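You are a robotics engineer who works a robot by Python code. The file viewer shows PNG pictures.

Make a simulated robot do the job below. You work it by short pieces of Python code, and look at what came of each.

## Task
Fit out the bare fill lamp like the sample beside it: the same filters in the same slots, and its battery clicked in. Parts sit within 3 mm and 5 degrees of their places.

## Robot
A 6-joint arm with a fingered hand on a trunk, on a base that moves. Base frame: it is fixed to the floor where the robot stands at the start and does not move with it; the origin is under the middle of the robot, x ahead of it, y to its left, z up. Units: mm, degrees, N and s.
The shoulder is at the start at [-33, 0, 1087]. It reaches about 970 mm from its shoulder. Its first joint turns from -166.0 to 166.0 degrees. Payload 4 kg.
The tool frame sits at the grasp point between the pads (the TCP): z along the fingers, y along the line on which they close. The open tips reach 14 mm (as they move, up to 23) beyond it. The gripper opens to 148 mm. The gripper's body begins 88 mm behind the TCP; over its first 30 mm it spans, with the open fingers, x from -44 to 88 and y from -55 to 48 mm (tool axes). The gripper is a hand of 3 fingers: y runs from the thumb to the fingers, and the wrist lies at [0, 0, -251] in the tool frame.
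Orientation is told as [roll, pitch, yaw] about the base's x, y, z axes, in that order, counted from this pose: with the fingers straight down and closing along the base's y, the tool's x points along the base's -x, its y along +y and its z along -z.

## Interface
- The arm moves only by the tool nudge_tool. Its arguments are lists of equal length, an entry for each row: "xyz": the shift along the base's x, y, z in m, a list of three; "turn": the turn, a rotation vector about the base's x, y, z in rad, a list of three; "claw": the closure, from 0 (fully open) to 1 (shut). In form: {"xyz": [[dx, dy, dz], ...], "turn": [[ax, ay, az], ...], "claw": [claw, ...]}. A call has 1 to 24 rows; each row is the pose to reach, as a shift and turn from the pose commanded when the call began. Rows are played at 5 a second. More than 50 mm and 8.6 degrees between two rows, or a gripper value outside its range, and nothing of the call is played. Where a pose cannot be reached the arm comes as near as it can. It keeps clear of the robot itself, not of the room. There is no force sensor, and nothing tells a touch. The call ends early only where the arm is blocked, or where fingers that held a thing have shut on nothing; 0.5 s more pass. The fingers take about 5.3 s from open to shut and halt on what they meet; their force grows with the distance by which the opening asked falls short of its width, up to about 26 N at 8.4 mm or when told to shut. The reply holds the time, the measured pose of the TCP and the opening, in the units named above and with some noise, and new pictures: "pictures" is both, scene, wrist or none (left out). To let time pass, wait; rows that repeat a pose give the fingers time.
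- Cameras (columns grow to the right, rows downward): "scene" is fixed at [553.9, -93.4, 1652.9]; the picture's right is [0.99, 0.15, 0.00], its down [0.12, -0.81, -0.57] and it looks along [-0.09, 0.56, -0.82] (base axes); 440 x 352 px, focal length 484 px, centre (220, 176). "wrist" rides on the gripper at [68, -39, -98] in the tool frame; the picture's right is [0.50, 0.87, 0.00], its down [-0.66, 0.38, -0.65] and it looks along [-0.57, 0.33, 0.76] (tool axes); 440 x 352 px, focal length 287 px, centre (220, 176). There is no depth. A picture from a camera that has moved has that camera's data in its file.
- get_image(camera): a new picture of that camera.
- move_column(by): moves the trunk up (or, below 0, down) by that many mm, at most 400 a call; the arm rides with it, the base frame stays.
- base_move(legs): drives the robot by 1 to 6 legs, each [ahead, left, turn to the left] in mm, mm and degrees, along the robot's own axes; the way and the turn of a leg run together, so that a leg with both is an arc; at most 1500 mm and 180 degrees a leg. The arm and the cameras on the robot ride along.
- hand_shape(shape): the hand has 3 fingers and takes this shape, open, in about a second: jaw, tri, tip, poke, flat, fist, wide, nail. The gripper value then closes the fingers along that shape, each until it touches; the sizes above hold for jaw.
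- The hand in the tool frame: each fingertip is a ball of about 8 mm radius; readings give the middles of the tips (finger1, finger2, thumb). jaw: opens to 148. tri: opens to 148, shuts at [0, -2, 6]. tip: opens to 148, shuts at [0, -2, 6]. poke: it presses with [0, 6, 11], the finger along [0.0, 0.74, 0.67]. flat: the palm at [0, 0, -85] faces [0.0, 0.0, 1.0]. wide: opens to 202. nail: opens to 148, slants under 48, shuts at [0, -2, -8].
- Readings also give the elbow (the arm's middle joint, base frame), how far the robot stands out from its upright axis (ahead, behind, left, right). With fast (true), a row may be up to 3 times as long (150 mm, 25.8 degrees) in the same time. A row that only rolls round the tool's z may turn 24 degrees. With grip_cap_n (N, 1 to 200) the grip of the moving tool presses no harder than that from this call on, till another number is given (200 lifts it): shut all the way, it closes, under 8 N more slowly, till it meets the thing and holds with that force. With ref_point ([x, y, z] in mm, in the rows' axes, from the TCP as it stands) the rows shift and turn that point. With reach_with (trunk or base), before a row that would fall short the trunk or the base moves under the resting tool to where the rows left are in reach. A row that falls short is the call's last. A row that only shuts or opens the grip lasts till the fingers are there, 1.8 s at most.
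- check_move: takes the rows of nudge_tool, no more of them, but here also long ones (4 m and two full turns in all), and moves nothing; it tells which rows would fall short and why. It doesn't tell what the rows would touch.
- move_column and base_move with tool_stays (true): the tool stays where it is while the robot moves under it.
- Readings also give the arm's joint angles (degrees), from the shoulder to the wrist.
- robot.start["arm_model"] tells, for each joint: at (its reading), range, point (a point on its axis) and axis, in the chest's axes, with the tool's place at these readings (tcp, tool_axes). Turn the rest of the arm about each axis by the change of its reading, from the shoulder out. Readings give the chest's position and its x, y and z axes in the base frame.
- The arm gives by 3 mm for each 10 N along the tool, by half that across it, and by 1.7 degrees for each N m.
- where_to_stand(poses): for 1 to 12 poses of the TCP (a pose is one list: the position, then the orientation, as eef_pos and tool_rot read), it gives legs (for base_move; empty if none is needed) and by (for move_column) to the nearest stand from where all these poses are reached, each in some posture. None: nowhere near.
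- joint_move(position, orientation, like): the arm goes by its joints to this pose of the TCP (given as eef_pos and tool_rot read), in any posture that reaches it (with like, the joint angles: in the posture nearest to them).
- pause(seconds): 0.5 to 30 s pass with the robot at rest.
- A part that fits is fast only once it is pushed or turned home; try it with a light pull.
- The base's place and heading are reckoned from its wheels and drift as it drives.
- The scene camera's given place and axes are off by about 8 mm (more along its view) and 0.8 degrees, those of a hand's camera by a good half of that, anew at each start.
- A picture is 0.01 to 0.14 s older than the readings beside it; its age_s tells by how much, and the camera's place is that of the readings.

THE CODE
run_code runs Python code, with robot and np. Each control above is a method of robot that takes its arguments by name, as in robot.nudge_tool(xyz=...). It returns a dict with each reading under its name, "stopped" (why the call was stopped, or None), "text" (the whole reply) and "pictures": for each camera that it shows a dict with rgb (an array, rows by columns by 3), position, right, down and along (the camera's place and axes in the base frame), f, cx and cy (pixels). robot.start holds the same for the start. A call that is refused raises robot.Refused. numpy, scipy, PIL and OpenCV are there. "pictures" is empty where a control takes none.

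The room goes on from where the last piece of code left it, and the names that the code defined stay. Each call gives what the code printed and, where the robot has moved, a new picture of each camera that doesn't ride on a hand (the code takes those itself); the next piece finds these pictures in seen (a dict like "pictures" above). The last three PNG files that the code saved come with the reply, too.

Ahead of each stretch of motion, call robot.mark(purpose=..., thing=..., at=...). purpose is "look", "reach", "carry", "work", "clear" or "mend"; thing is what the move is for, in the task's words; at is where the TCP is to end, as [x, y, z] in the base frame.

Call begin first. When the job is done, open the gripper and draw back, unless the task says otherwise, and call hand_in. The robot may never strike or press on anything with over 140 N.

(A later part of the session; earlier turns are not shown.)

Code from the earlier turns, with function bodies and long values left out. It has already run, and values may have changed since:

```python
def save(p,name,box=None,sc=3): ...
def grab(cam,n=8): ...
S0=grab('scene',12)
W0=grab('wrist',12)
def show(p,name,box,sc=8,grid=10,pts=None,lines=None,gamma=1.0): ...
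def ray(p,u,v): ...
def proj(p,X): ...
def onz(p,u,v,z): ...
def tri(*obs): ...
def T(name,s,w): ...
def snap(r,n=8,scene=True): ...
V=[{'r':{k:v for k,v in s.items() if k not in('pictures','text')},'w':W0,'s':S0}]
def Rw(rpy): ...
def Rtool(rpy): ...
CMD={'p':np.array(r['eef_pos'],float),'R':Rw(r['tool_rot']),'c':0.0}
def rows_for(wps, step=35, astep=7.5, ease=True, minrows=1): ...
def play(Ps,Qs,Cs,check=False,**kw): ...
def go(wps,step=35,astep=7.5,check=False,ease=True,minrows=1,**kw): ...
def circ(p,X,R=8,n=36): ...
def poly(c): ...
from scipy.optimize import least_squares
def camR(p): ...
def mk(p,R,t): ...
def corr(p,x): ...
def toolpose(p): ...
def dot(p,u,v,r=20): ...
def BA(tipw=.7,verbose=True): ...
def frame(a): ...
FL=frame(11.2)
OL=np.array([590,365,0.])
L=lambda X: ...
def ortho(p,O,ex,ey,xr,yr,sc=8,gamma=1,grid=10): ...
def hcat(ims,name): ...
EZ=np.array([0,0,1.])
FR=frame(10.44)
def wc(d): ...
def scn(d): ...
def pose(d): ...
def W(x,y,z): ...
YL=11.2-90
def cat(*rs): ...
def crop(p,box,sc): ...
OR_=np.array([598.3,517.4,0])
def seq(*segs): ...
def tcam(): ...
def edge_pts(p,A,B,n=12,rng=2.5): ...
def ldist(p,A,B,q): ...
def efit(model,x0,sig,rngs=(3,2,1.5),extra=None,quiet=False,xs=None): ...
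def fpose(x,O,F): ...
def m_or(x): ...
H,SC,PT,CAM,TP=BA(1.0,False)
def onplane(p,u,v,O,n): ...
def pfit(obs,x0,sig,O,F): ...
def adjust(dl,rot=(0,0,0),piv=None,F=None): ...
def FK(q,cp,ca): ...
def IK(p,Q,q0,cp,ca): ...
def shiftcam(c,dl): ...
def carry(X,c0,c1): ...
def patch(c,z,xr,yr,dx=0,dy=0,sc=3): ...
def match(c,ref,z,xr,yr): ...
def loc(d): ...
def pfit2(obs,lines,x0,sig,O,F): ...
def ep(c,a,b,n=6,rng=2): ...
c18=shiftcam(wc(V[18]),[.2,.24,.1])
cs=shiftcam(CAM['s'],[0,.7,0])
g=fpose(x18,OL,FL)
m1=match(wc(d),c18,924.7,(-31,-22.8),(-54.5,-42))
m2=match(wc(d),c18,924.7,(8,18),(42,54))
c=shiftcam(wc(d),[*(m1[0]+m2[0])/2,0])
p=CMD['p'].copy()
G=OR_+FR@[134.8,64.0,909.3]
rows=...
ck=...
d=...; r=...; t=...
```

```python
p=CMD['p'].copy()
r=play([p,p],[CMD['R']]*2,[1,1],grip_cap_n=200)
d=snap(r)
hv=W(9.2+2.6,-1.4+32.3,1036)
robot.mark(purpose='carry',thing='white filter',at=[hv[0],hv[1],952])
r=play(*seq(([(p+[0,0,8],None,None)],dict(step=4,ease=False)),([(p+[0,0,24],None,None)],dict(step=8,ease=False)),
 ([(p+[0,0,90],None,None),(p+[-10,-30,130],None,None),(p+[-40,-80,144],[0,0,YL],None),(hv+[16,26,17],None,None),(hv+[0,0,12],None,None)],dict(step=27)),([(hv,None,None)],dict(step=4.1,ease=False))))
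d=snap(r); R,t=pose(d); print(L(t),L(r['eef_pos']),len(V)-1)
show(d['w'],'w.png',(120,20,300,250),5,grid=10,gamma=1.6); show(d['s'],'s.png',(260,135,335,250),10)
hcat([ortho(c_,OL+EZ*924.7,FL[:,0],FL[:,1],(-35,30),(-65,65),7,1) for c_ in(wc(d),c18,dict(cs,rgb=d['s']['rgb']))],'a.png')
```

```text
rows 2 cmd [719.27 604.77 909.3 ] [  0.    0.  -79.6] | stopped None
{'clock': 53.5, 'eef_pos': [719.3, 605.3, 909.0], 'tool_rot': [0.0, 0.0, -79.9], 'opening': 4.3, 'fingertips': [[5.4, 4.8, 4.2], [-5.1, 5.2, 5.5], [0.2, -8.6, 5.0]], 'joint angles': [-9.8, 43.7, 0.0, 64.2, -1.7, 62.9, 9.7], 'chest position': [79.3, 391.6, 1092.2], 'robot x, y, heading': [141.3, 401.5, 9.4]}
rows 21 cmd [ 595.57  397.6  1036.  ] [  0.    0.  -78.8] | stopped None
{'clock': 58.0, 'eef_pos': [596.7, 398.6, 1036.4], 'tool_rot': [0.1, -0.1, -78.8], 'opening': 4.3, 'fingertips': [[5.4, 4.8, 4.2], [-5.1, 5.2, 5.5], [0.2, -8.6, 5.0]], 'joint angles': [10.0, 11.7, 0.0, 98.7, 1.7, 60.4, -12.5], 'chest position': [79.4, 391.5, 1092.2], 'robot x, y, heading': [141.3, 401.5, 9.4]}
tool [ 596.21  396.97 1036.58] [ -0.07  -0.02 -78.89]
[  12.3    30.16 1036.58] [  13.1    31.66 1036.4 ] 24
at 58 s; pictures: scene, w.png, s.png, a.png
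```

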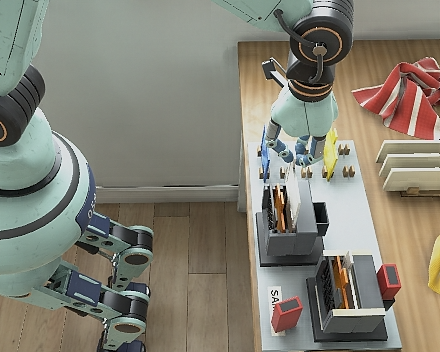

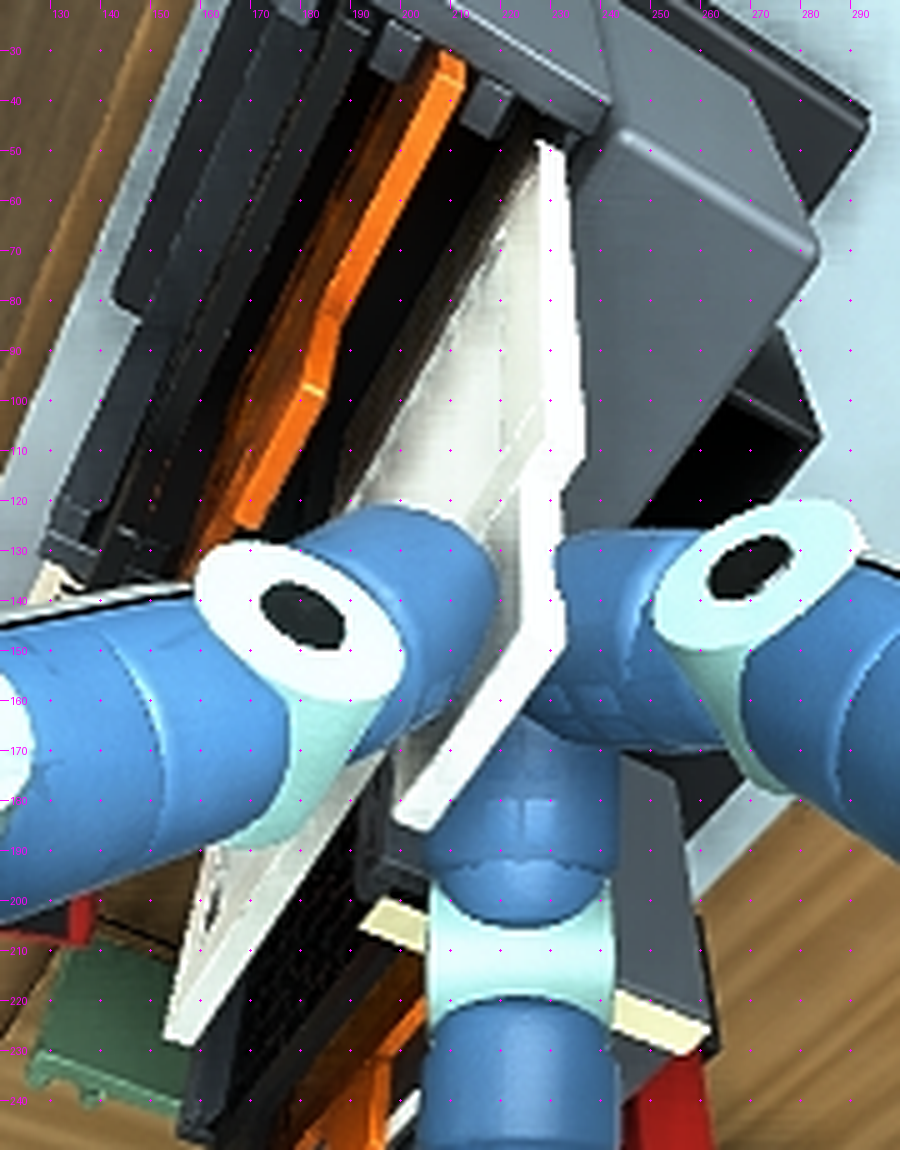

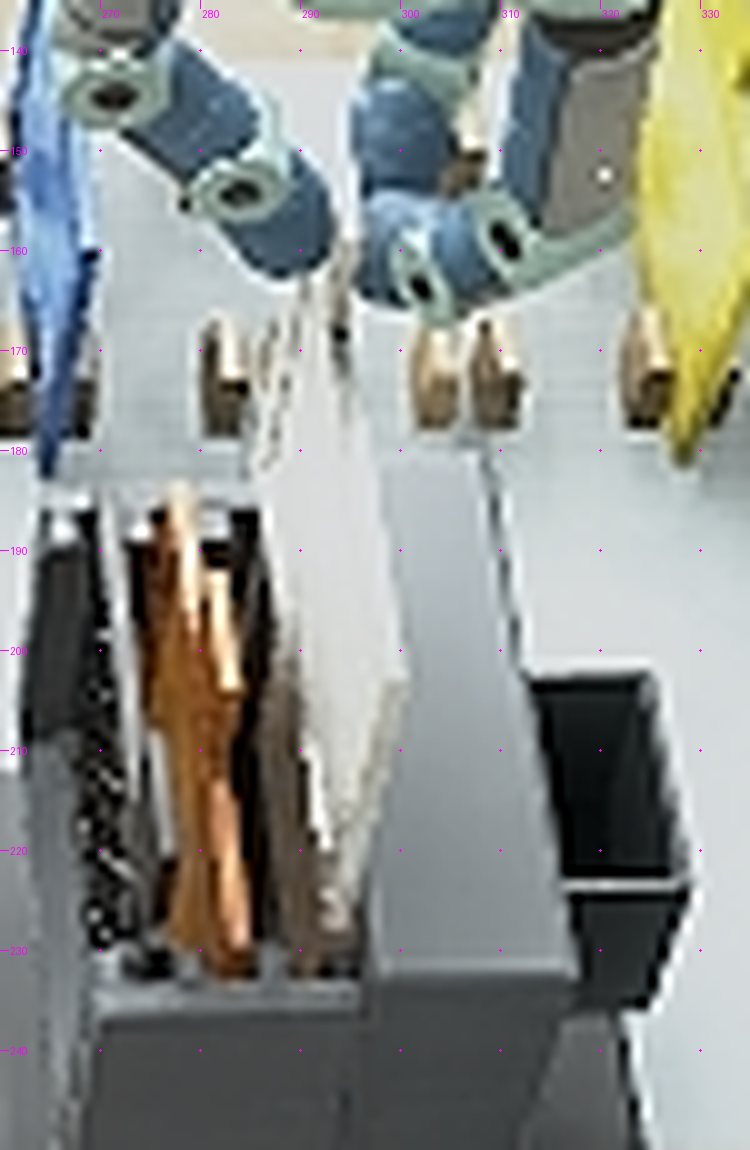

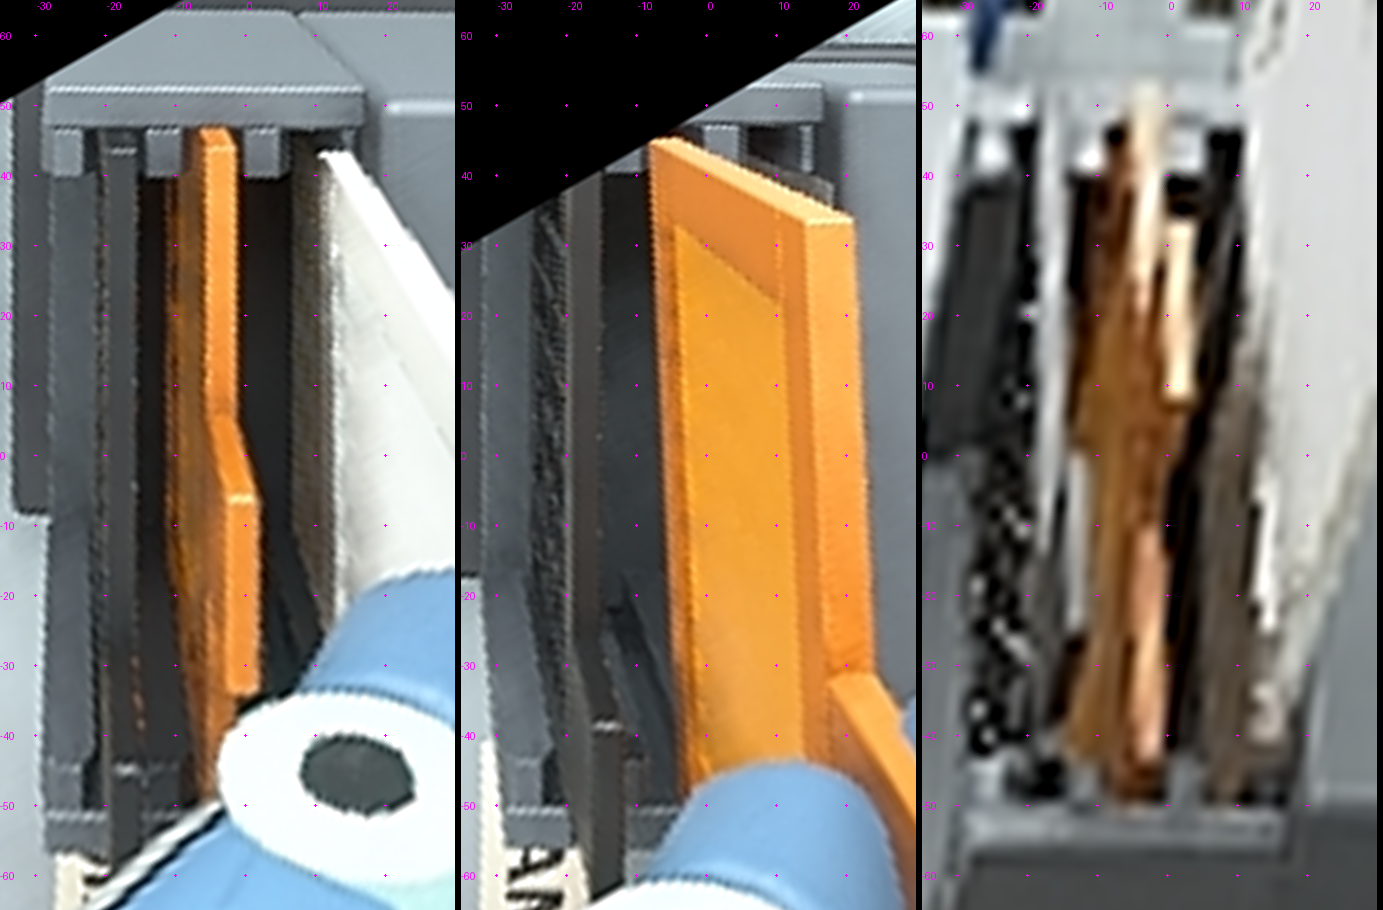

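```python
FW=[(-1.9,48,0),(1.9,48,0),(1.9,48,80),(-1.9,-48,80),(1.9,-48,80),(1.8,43.8,104),(-1.8,20.2,104),(1.8,20.2,104)]
c=wc(V[22]);u=[(222.5,47.7),(227.3,49.7),(238,110.5),(152,228),(158.3,229.7),(237.3,148.3),(202,183.7),(209.3,186.3)]
x22=pfit2([(c,X,q,.4) for X,q in zip(FW,u)],[],[131,32,809,0,2,0],[9]*6,OR_,FR)
d=V[24]
m1=match(wc(d),c18,924.7,(-31,-22.8),(-54.5,-42)); m2=match(wc(d),CAM[6],924.7,(-31,-22.5),(41,54)); print(m1,m2)
c24=shiftcam(wc(d),[-.3,.5,0]);c=c24;u=[(226.5,47.3),(232,50),(237,111.7),(152.5,227.5),(158.7,229.3),(233.3,149),(198.5,184),(206,186.7)]
ow=[(c,X,q,.4) for X,q in zip(FW,u)]
os_=[(cs,(0,-48,0),(293.7,228.3),.4),(cs,(0,-48,80),(299.5,202.5),.4)]
for o in(ow+os_,ow):
    x24=pfit2(o,[],[9,-2,935,0,0,0],[9]*6,OL,FL); g=fpose(x24,OL,FL); print(L(g(0,-48,0)),L(g(0,48,0)),L(g(0,32,104)))
```

```text
x [130.12  30.25 810.33  -0.32   2.27  -0.01] sd [0.2  0.22 0.29 0.1  0.13 0.13]
 res [-0.4 -0.8  0.1  1.5  0.1 -1.1  0.9 -0.4 -0.6 -0.5  0.5 -0.2 -0.3  0.5 -0.3  0.9]
(array([-0.41,  0.59]), np.float64(0.962)) (array([-0.22,  0.31]), np.float64(0.927))
x [  9.94  -0.74 938.57   0.72   0.11   0.8 ] sd [0.18 0.2  0.24 0.1  0.12 0.12]
 res [ 0.9  0.2 -0.2  0.9 -0.2 -3.5  0.7 -0.1 -0.6  0.   0.8 -0.2 -0.3  1.2 -0.4  1.8 -1.5  0.1  0.6  2.9]
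[ 10.61 -48.73 937.97] [  9.28  47.25 939.18] [   9.71   29.95 1042.97]
x [  9.89  -0.96 938.12   0.78   0.22   0.73] sd [0.2  0.22 0.29 0.1  0.12 0.13]
 res [ 0.5  0.5 -0.7  1.1 -0.4 -2.9  0.8 -0.9 -0.6 -0.8  0.7  0.3 -0.1  1.  -0.4  1.6]
[ 10.5  -48.95 937.46] [  9.28  47.04 938.77] [   9.9    29.63 1042.55]
at 58 s; pictures: none, as the robot has not moved
```

```python
r=go([adjust([-.7,-.9,-6],[-.9,-.1,-.7],[-2.4,-31.5,-98]),adjust([-.7,-.9,-10.5],[-.9,-.1,-.7],[-2.4,-31.5,-98])],step=2.7,ease=False)
d=snap(r); R,t=pose(d); print(L(t),L(r['eef_pos']))
def chk(d):
    m1=match(wc(d),c24,924.7,(-31,-22.8),(-54.5,-42)); m2=match(wc(d),c24,924.7,(-31,-22.5),(41,54)); print(m1,m2)
    c=shiftcam(wc(d),[*m2[0],0])
    for q in[(0,-48,0),(0,48,0),(0,32,104)]: print(L(carry(g(*q),c24,c)))
    hcat([crop(V[k]['w'],(140,15,250,235),5) for k in(-2,-1)],'c.png')
    hcat([ortho(c,OL+EZ*924.7,FL[:,0],FL[:,1],(-15,25),(15,60),18,.9,5),ortho(dict(cs,rgb=d['s']['rgb']),OL+EZ*924.7,FL[:,0],FL[:,1],(-35,30),(-65,65),7,1)],'a.png')
chk(d)
```

```text
rows 5 cmd [ 594.99  398.1  1025.  ] [  0.11  -0.9  -79.5 ] | stopped None
{'clock': 59.5, 'eef_pos': [595.5, 397.9, 1023.7], 'tool_rot': [0.0, -0.6, -79.2], 'opening': 4.3, 'fingertips': [[5.4, 4.8, 4.2], [-5.1, 5.2, 5.5], [0.2, -8.6, 5.0]], 'joint angles': [9.6, 12.3, 0.0, 99.9, 1.1, 58.5, -11.4], 'chest position': [79.3, 391.6, 1092.2], 'robot x, y, heading': [141.3, 401.5, 9.4]}
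tool [ 595.19  397.99 1024.5 ] [ -0.1   -0.56 -79.31]
[  11.5    31.35 1024.5 ] [  11.79   31.21 1023.7 ]
(array([-0.06,  0.02]), np.float64(0.969)) (array([-0.09,  0.31]), np.float64(0.948))
[  9.27 -48.86 926.13]
[  8.76  47.14 926.55]
[   9.31   30.69 1030.48]
at 59 s; pictures: scene, c.png, a.png
```

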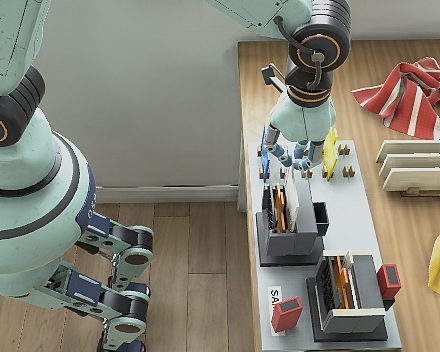

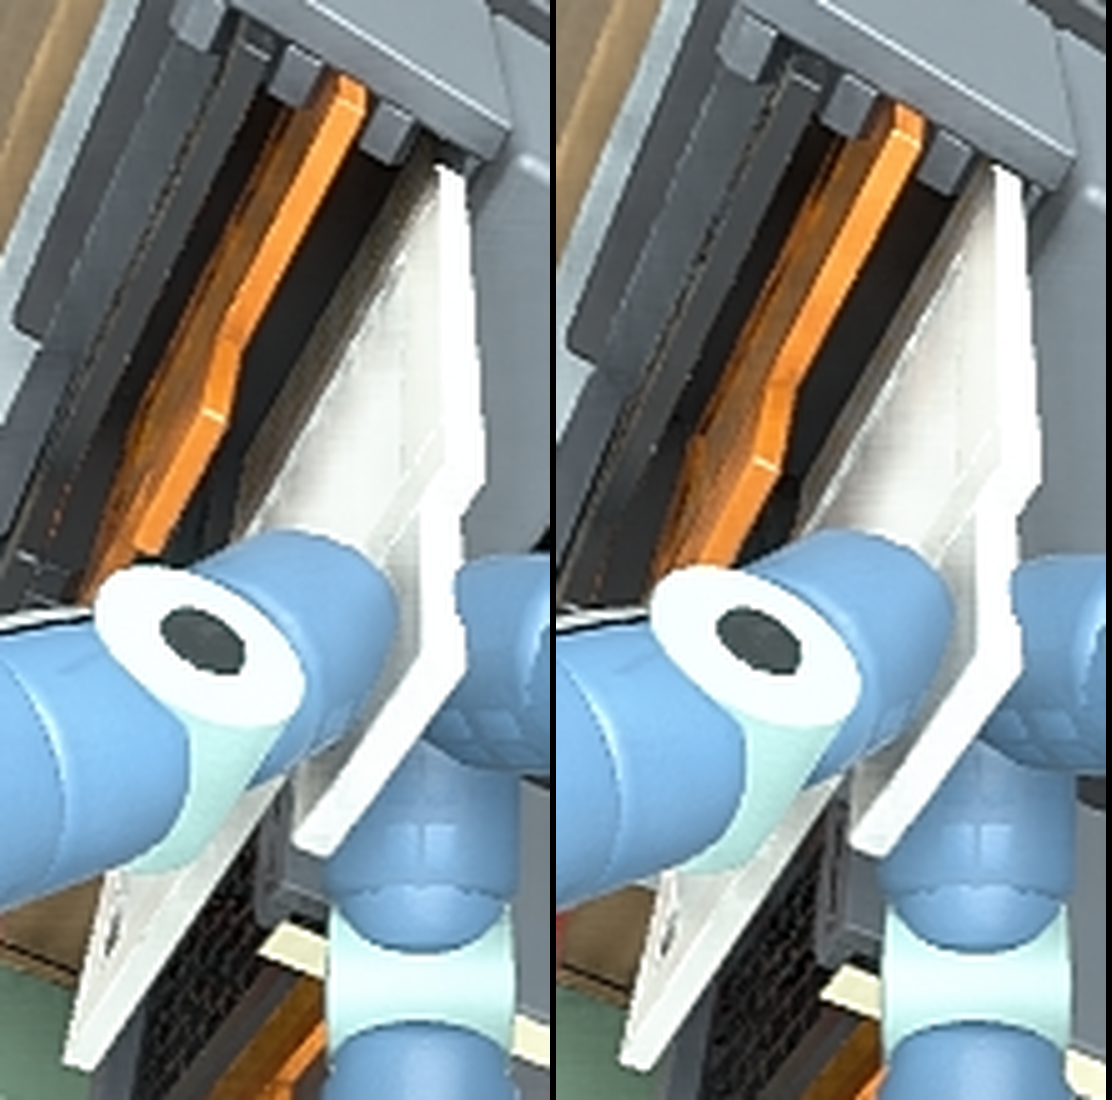

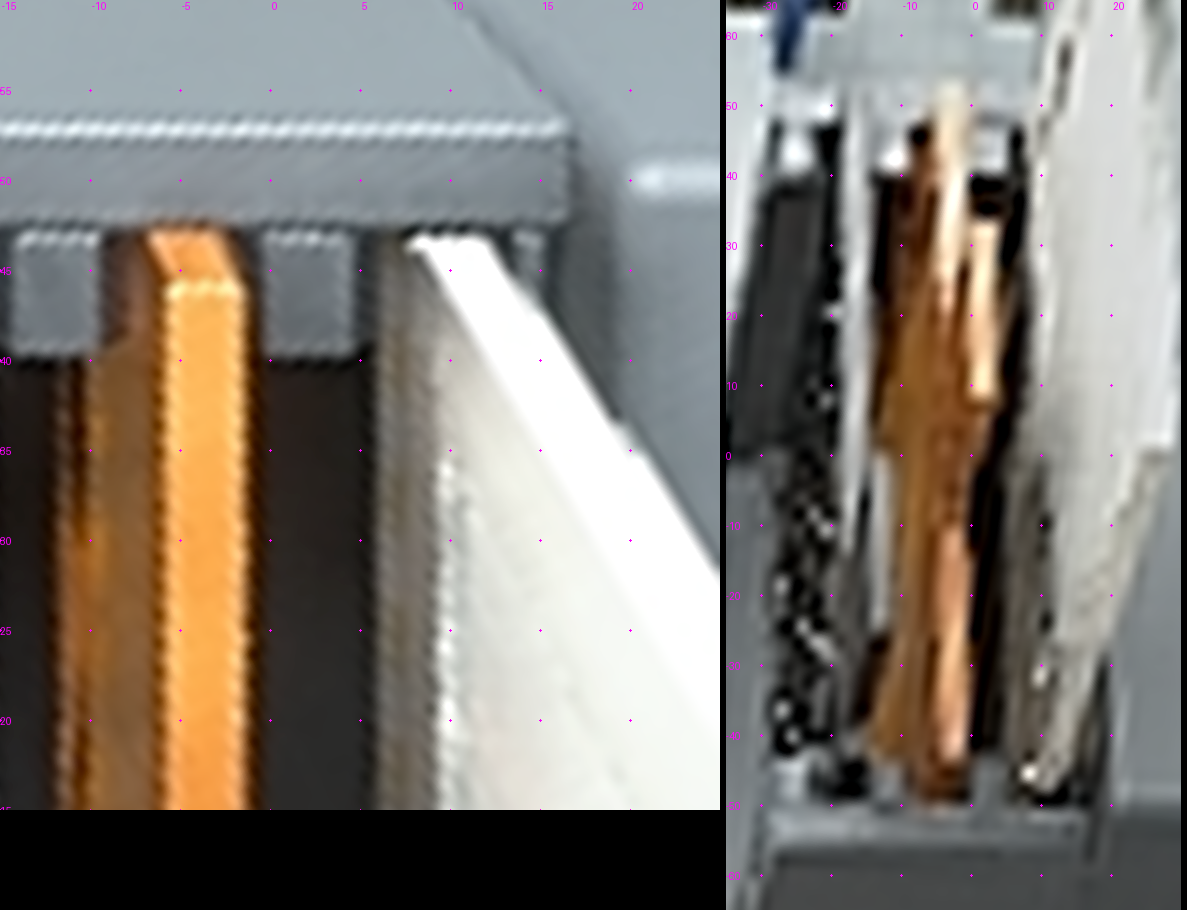

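```python
a=[adjust([0,-.8,z])[0] for z in(-.3,-1.2,-3,-5.5)]
r=play(a,[CMD['R']]*4,[1]*4)
d=snap(r); R,t=pose(d); print(L(t),L(r['eef_pos'])); chk(d)
```

```text
rows 4 cmd [ 595.14  397.32 1019.5 ] [  0.11  -0.9  -79.5 ] | stopped None
{'clock': 60.6, 'eef_pos': [596.4, 397.1, 1018.1], 'tool_rot': [0.0, -0.6, -79.2], 'opening': 4.3, 'fingertips': [[5.4, 4.8, 4.2], [-5.1, 5.2, 5.5], [0.2, -8.6, 5.0]], 'joint angles': [9.8, 12.6, 0.0, 100.3, 1.2, 57.8, -11.6], 'chest position': [79.4, 391.6, 1092.2], 'robot x, y, heading': [141.3, 401.5, 9.4]}
tool [ 595.8   396.89 1020.16] [  0.01  -0.63 -79.32]
[  11.88   30.16 1020.16] [  12.51   30.25 1018.1 ]
(array([-0.63, -3.44]), np.float64(0.9)) (array([-0.75,  0.19]), np.float64(0.946))
[  9.17 -50.3  921.9 ]
[  8.67  45.7  922.19]
[   9.02   29.39 1026.14]
at 61 s; pictures: scene, c.png, a.png
```

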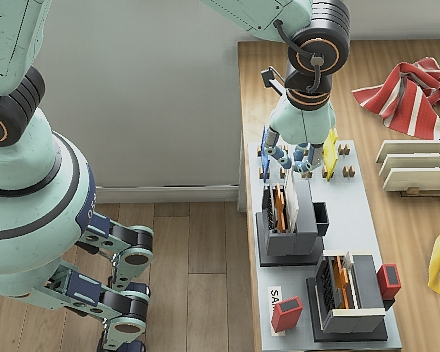

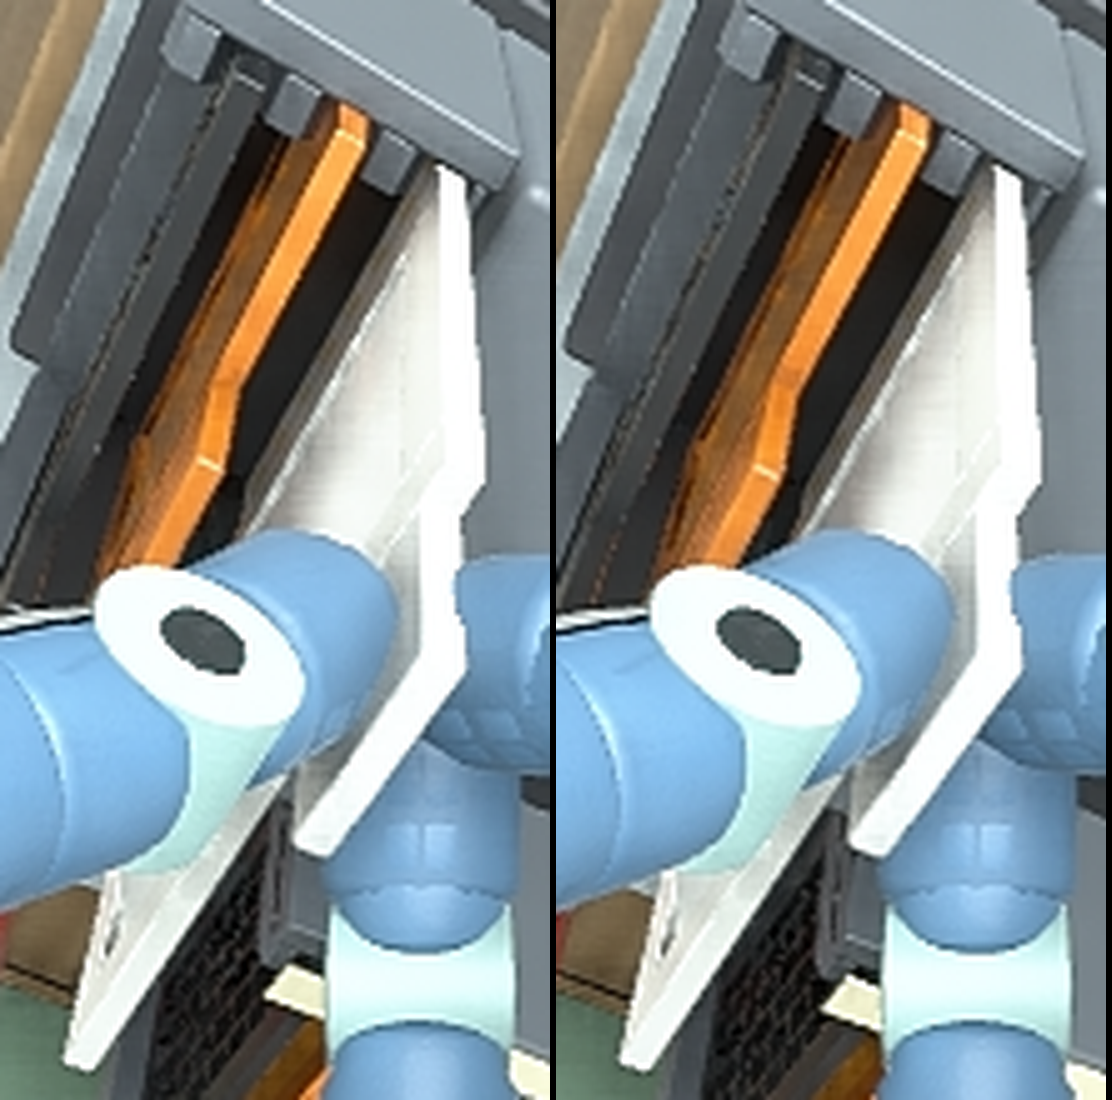

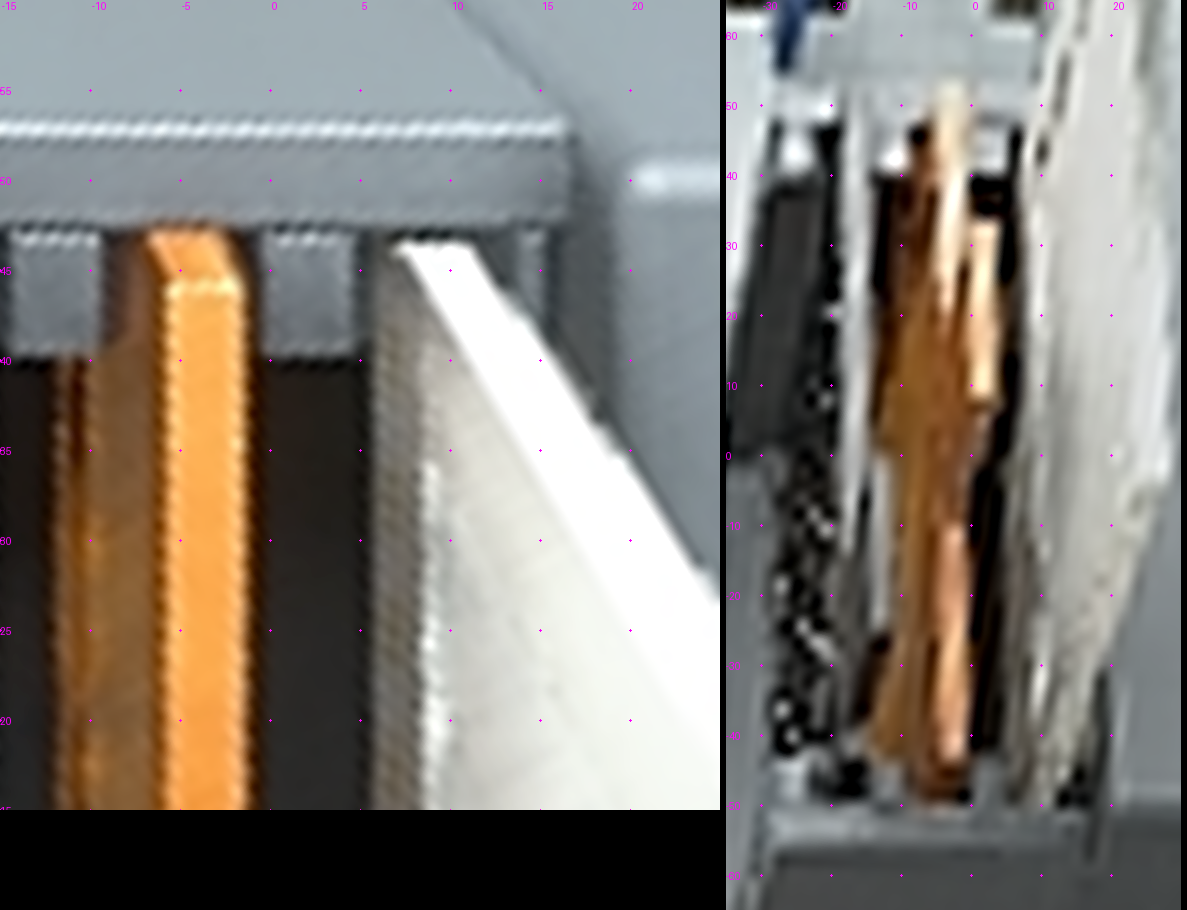

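```python
r=play(*seq(([adjust([0,.3,-9])],dict(step=4.6,ease=False)),([adjust([0,.9,-67])],dict(step=7))))
d=snap(r); R,t=pose(d); print(L(t),L(r['eef_pos']))
for q in[(0,-48,0),(0,48,0),(0,32,104)]: print(L(carry(g(*q),c24,wc(d))))
hcat([crop(V[k]['w'],(140,15,270,235),5) for k in(-2,-1)],'c.png')
show(V[15]['w'],'a.png',(120,135,200,235),10)
hcat([crop(S0,(264,288,310,340),14),crop(W0,(138,176,174,242),12)],'b.png')
```

```text
rows 12 cmd [594.97 398.2  952.5 ] [  0.11  -0.9  -79.5 ] | stopped None
{'clock': 63.3, 'eef_pos': [595.1, 399.3, 951.5], 'tool_rot': [0.1, -0.5, -79.4], 'opening': 4.3, 'fingertips': [[5.4, 4.8, 4.2], [-5.1, 5.2, 5.5], [0.2, -8.6, 5.0]], 'joint angles': [9.3, 17.9, 0.0, 104.7, 1.1, 48.2, -11.2], 'chest position': [79.4, 391.4, 1092.2], 'robot x, y, heading': [141.3, 401.5, 9.4]}
tool [596.62 398.01 950.75] [ -0.05  -0.57 -79.28]
[ 12.91  31.09 950.75] [ 11.67  32.66 951.5 ]
[ 10.9  -49.45 852.41]
[ 10.34  46.55 852.79]
[ 10.8   30.13 956.73]
at 63 s; pictures: scene, c.png, a.png, b.png
```

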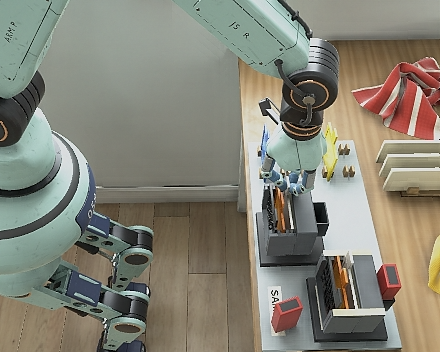

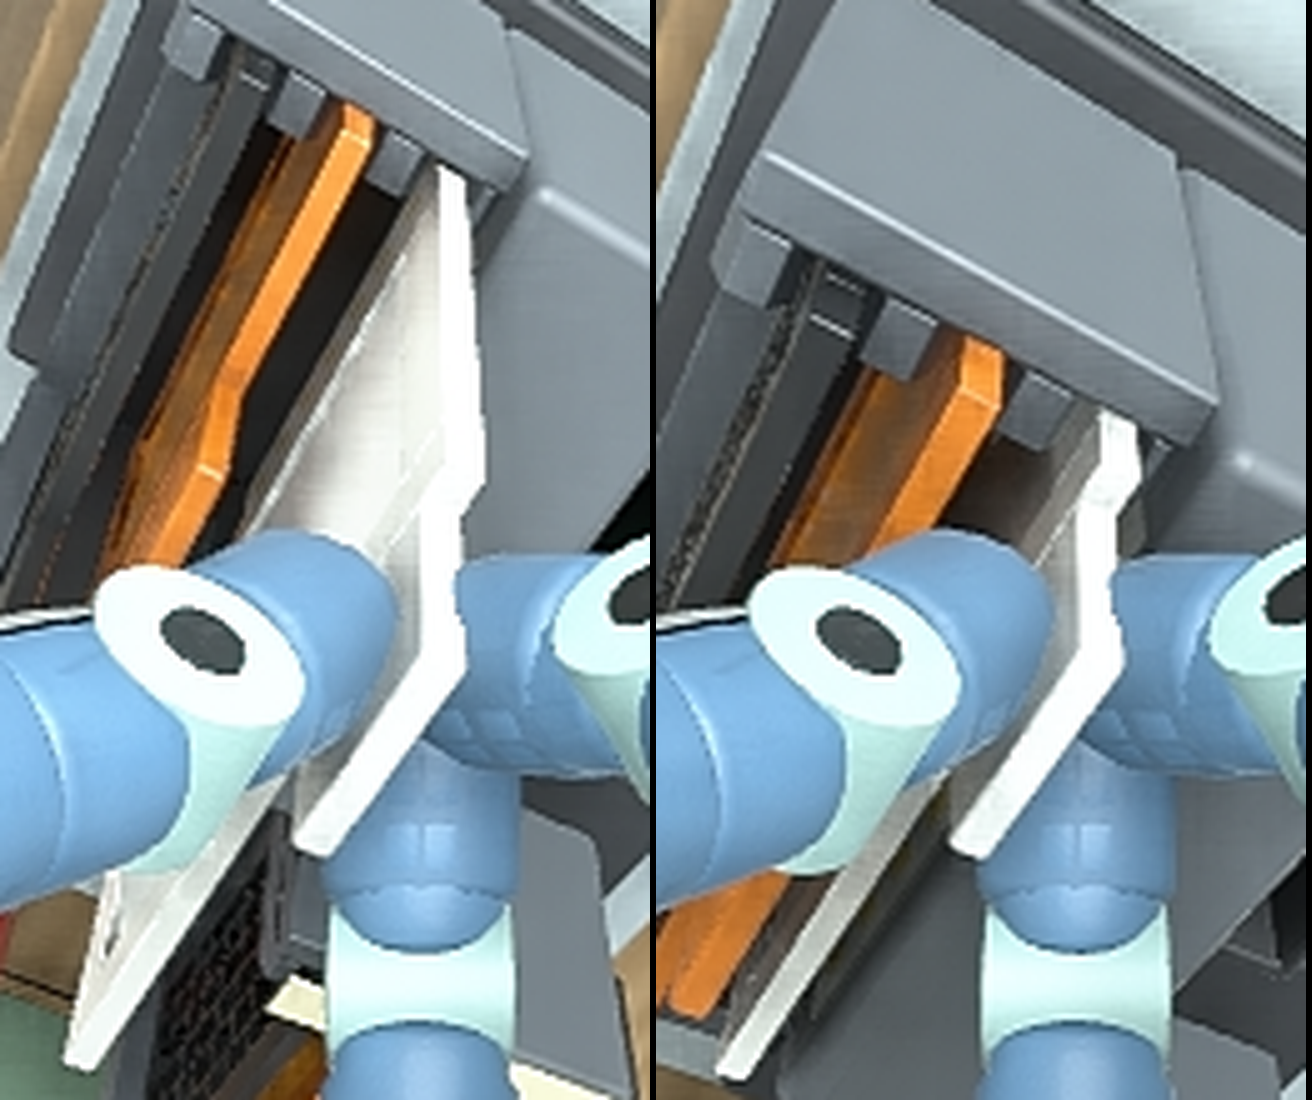

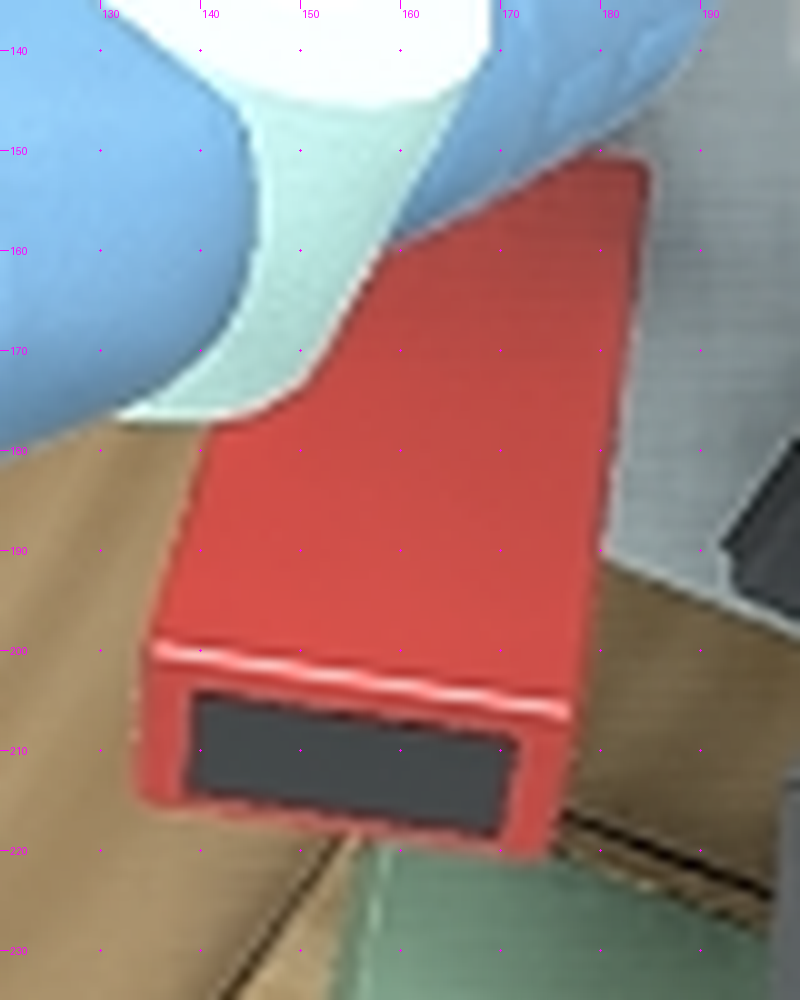

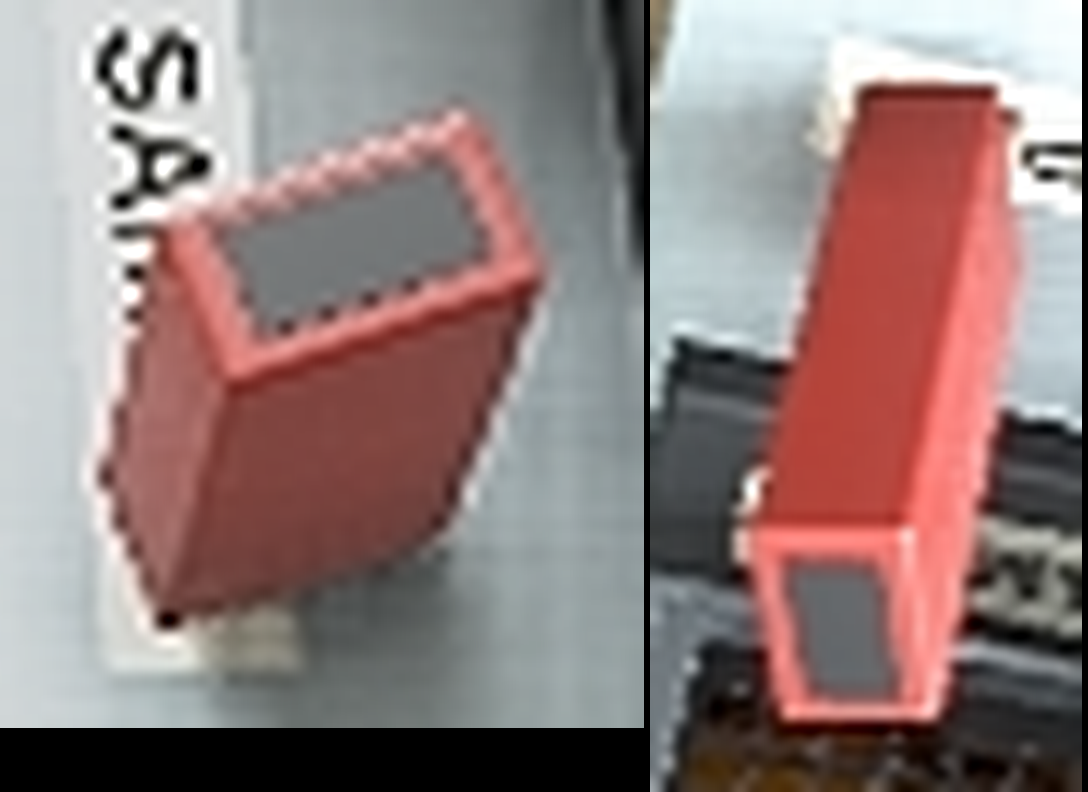

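```python
d=V[15]; m=match(wc(d),CAM[10],924.7,(-27.5,-22.8),(-54.5,-42)); print(m); c15=shiftcam(wc(d),[*m[0],0])
# battery: x long, y thick
pts=[(c15,(-1,1,1),(134.2,199.2)),(c15,(1,1,1),(177.8,206)),(c15,(1,-1,1),(174.8,221.6)),(c15,(-1,-1,1),(132.8,215.4)),(c15,(1,1,0),(185.2,150.6)),
(CAM['s'],(-1,1,1),(275.3,303.7)),(CAM['s'],(1,1,1),(297.5,295.3)),(CAM['s'],(1,-1,1),(303.5,307.3)),(CAM['s'],(-1,-1,1),(280.5,315.3)),(CAM['s'],(-1,-1,0),(275.8,333)),(CAM['s'],(1,-1,0),(296,325.7)),(CAM['s'],(-1,1,0),(271,322)),
(CAM[0],(-1,-1,0),(155.5,183.2)),(CAM[0],(-1,1,0),(167,183)),(CAM[0],(-1,-1,1),(146.2,219.7)),(CAM[0],(1,-1,1),(149,236.5)),(CAM[0],(1,1,1),(162.5,236.5)),(CAM[3],(1,-1,1),(78,291))]
def fb(x): return np.concatenate([proj(c,x[:3]+frame(x[3])@(np.array(q)*x[4:7]))-u for c,q,u in pts])
so=least_squares(fb,[618,199,808,28,20,10,93]); XB=so.x; print(XB,so.fun.round(1)); print(L(XB[:3]))
print('sample bar front far',L(tri((CAM['s'],323,255.5),(c15,253.7,217),(CAM[3],117.7,301))[0]))
print('sample bar front near',L(tri((CAM['s'],333.3,316),(CAM[3],94.5,334.5))[0]))
hcat([ortho(c,OL+EZ*906.2,FL[:,0],FL[:,1],(48,90),(-32,30),8,.6,5) for c in(CAM[3],CAM[10],c24,cs)],'a.png')
hcat([ortho(c,OL+EZ*933,FL[:,0],FL[:,1],(10,62),(-62,60),6,1,10) for c in(CAM[3],CAM[10],c24,cs)],'b.png')
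```

```text
(array([ 0.53, -0.14]), np.float64(0.752))
[616.5  198.33 812.15  28.24  19.68  10.74  88.76] [ 0.   0.6 -0.   0.2  0.1 -0.2  0.6  0.2  0.3  0.3 -0.3 -0.6 -0.1  0.1 -0.5  0.3 -0.2  0.2 -0.7  0.  -0.2 -0.1 -0.7 -0.6 -0.2 -0.4  0.2 -0.1 -0.4
  0.6  0.3 -0.5 -0.3 -0.4  0.5 -0.1]
[  -6.38 -168.65  812.15]
sample bar front far [  54.18 -100.13  935.8 ]
sample bar front near [  53.16 -200.54  936.5 ]
at 63 s; pictures: a.png, b.png
```

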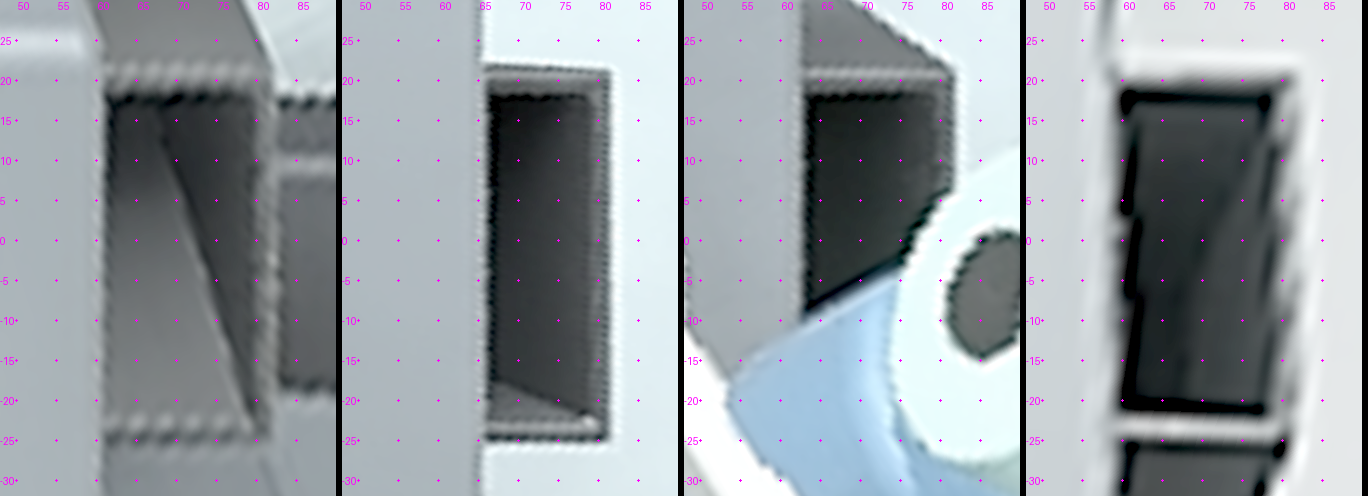

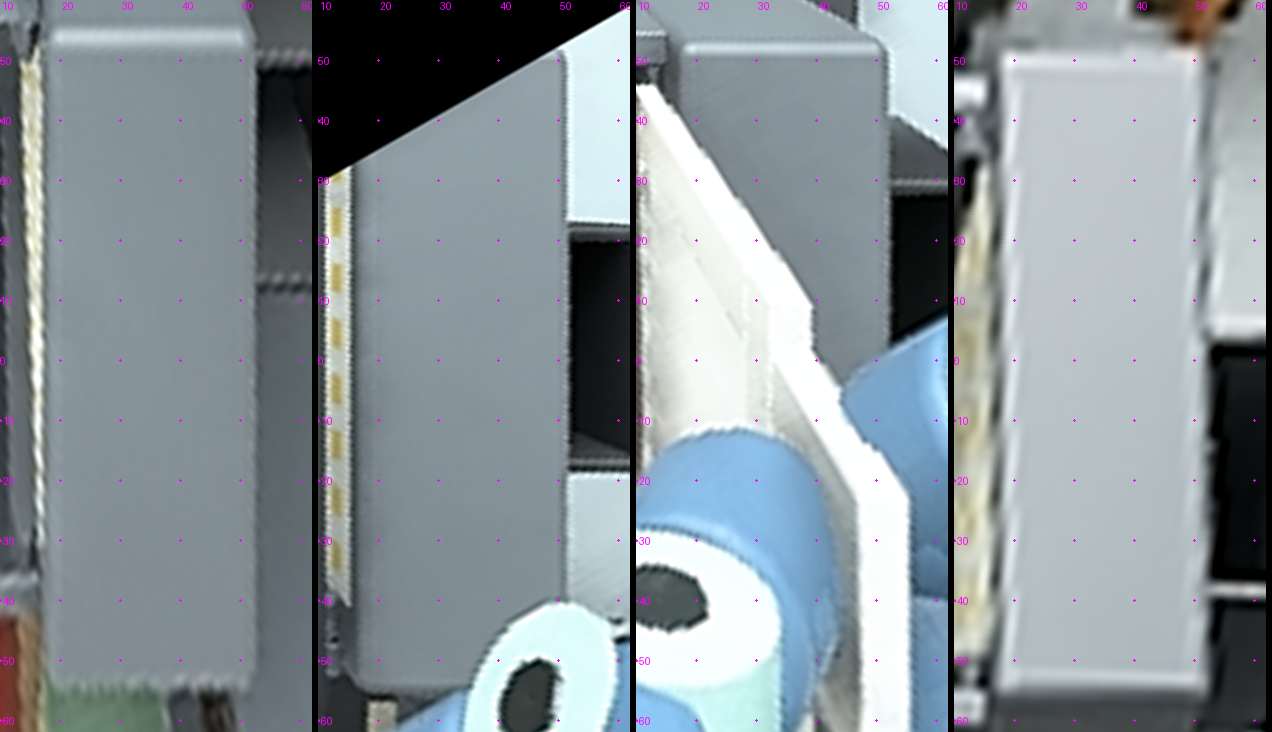

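```python
p=CMD['p'].copy()
robot.mark(purpose='clear',thing='white filter',at=(p+[0,0,38]).tolist())
r=play(*seq(([(None,None,.87)],dict(ease=False)),([(p+[0,0,38],None,.82)],dict(step=13))))
FB=frame(28.2); G=np.array([616.5,198.3,898])+7.5*FB[:,1]
rows=seq(([(p+[3,-35,50],[0,0,-62],.8),(G+[-2,15,100],[0,0,20],.67),(G+[0,0,78],[0,0,28.2],.65),(G+[0,0,45],None,None)],dict(step=25,astep=8.3)))
ck=play(*rows,check=True)
if 'every row is in reach' in ck['text']:
    robot.mark(purpose='reach',thing='battery',at=G.tolist())
    r=play(*rows)
    d=snap(r); R,t=pose(d); print(len(V)-1)
    show(d['w'],'w.png',(120,20,320,220),5,grid=10); save(d['s'],'s.png',(220,150,420,352),5)
```

```text
rows 5 cmd [594.97 398.2  990.5 ] [  0.11  -0.9  -79.5 ] | stopped None
{'clock': 65.3, 'eef_pos': [593.8, 399.3, 989.8], 'tool_rot': [0.0, -0.6, -79.3], 'opening': 26.7, 'fingertips': [[17.6, 11.5, 6.2], [-18.5, 11.1, 5.7], [0.0, -20.6, 5.7]], 'joint angles': [9.4, 14.6, 0.0, 102.6, 1.1, 53.5, -11.2], 'chest position': [79.4, 391.6, 1092.2], 'robot x, y, heading': [141.3, 401.5, 9.4]}
every row is in reach
fingertips at the last pose, as now bent (base frame): [[592.0, 206.0, 936.0], [624.0, 223.0, 936.0], [623.0, 186.0, 936.0]]
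rows 16 cmd [612.96 204.91 943.  ] [ 0.   0.  28.2] | stopped None
{'clock': 68.9, 'eef_pos': [613.0, 204.3, 942.1], 'tool_rot': [0.1, 0.3, 28.1], 'opening': 50.3, 'fingertips': [[29.1, 17.2, 6.8], [-28.6, 16.7, 5.7], [0.1, -35.0, 6.0]], 'joint angles': [31.4, 26.6, 0.0, 93.1, 5.8, 52.7, -143.4], 'chest position': [79.4, 391.5, 1092.2], 'robot x, y, heading': [141.3, 401.5, 9.4]}
tool [612.96 204.8  942.41] [-0.01  0.24 28.17]
28
at 69 s; pictures: scene, w.png, s.png
```

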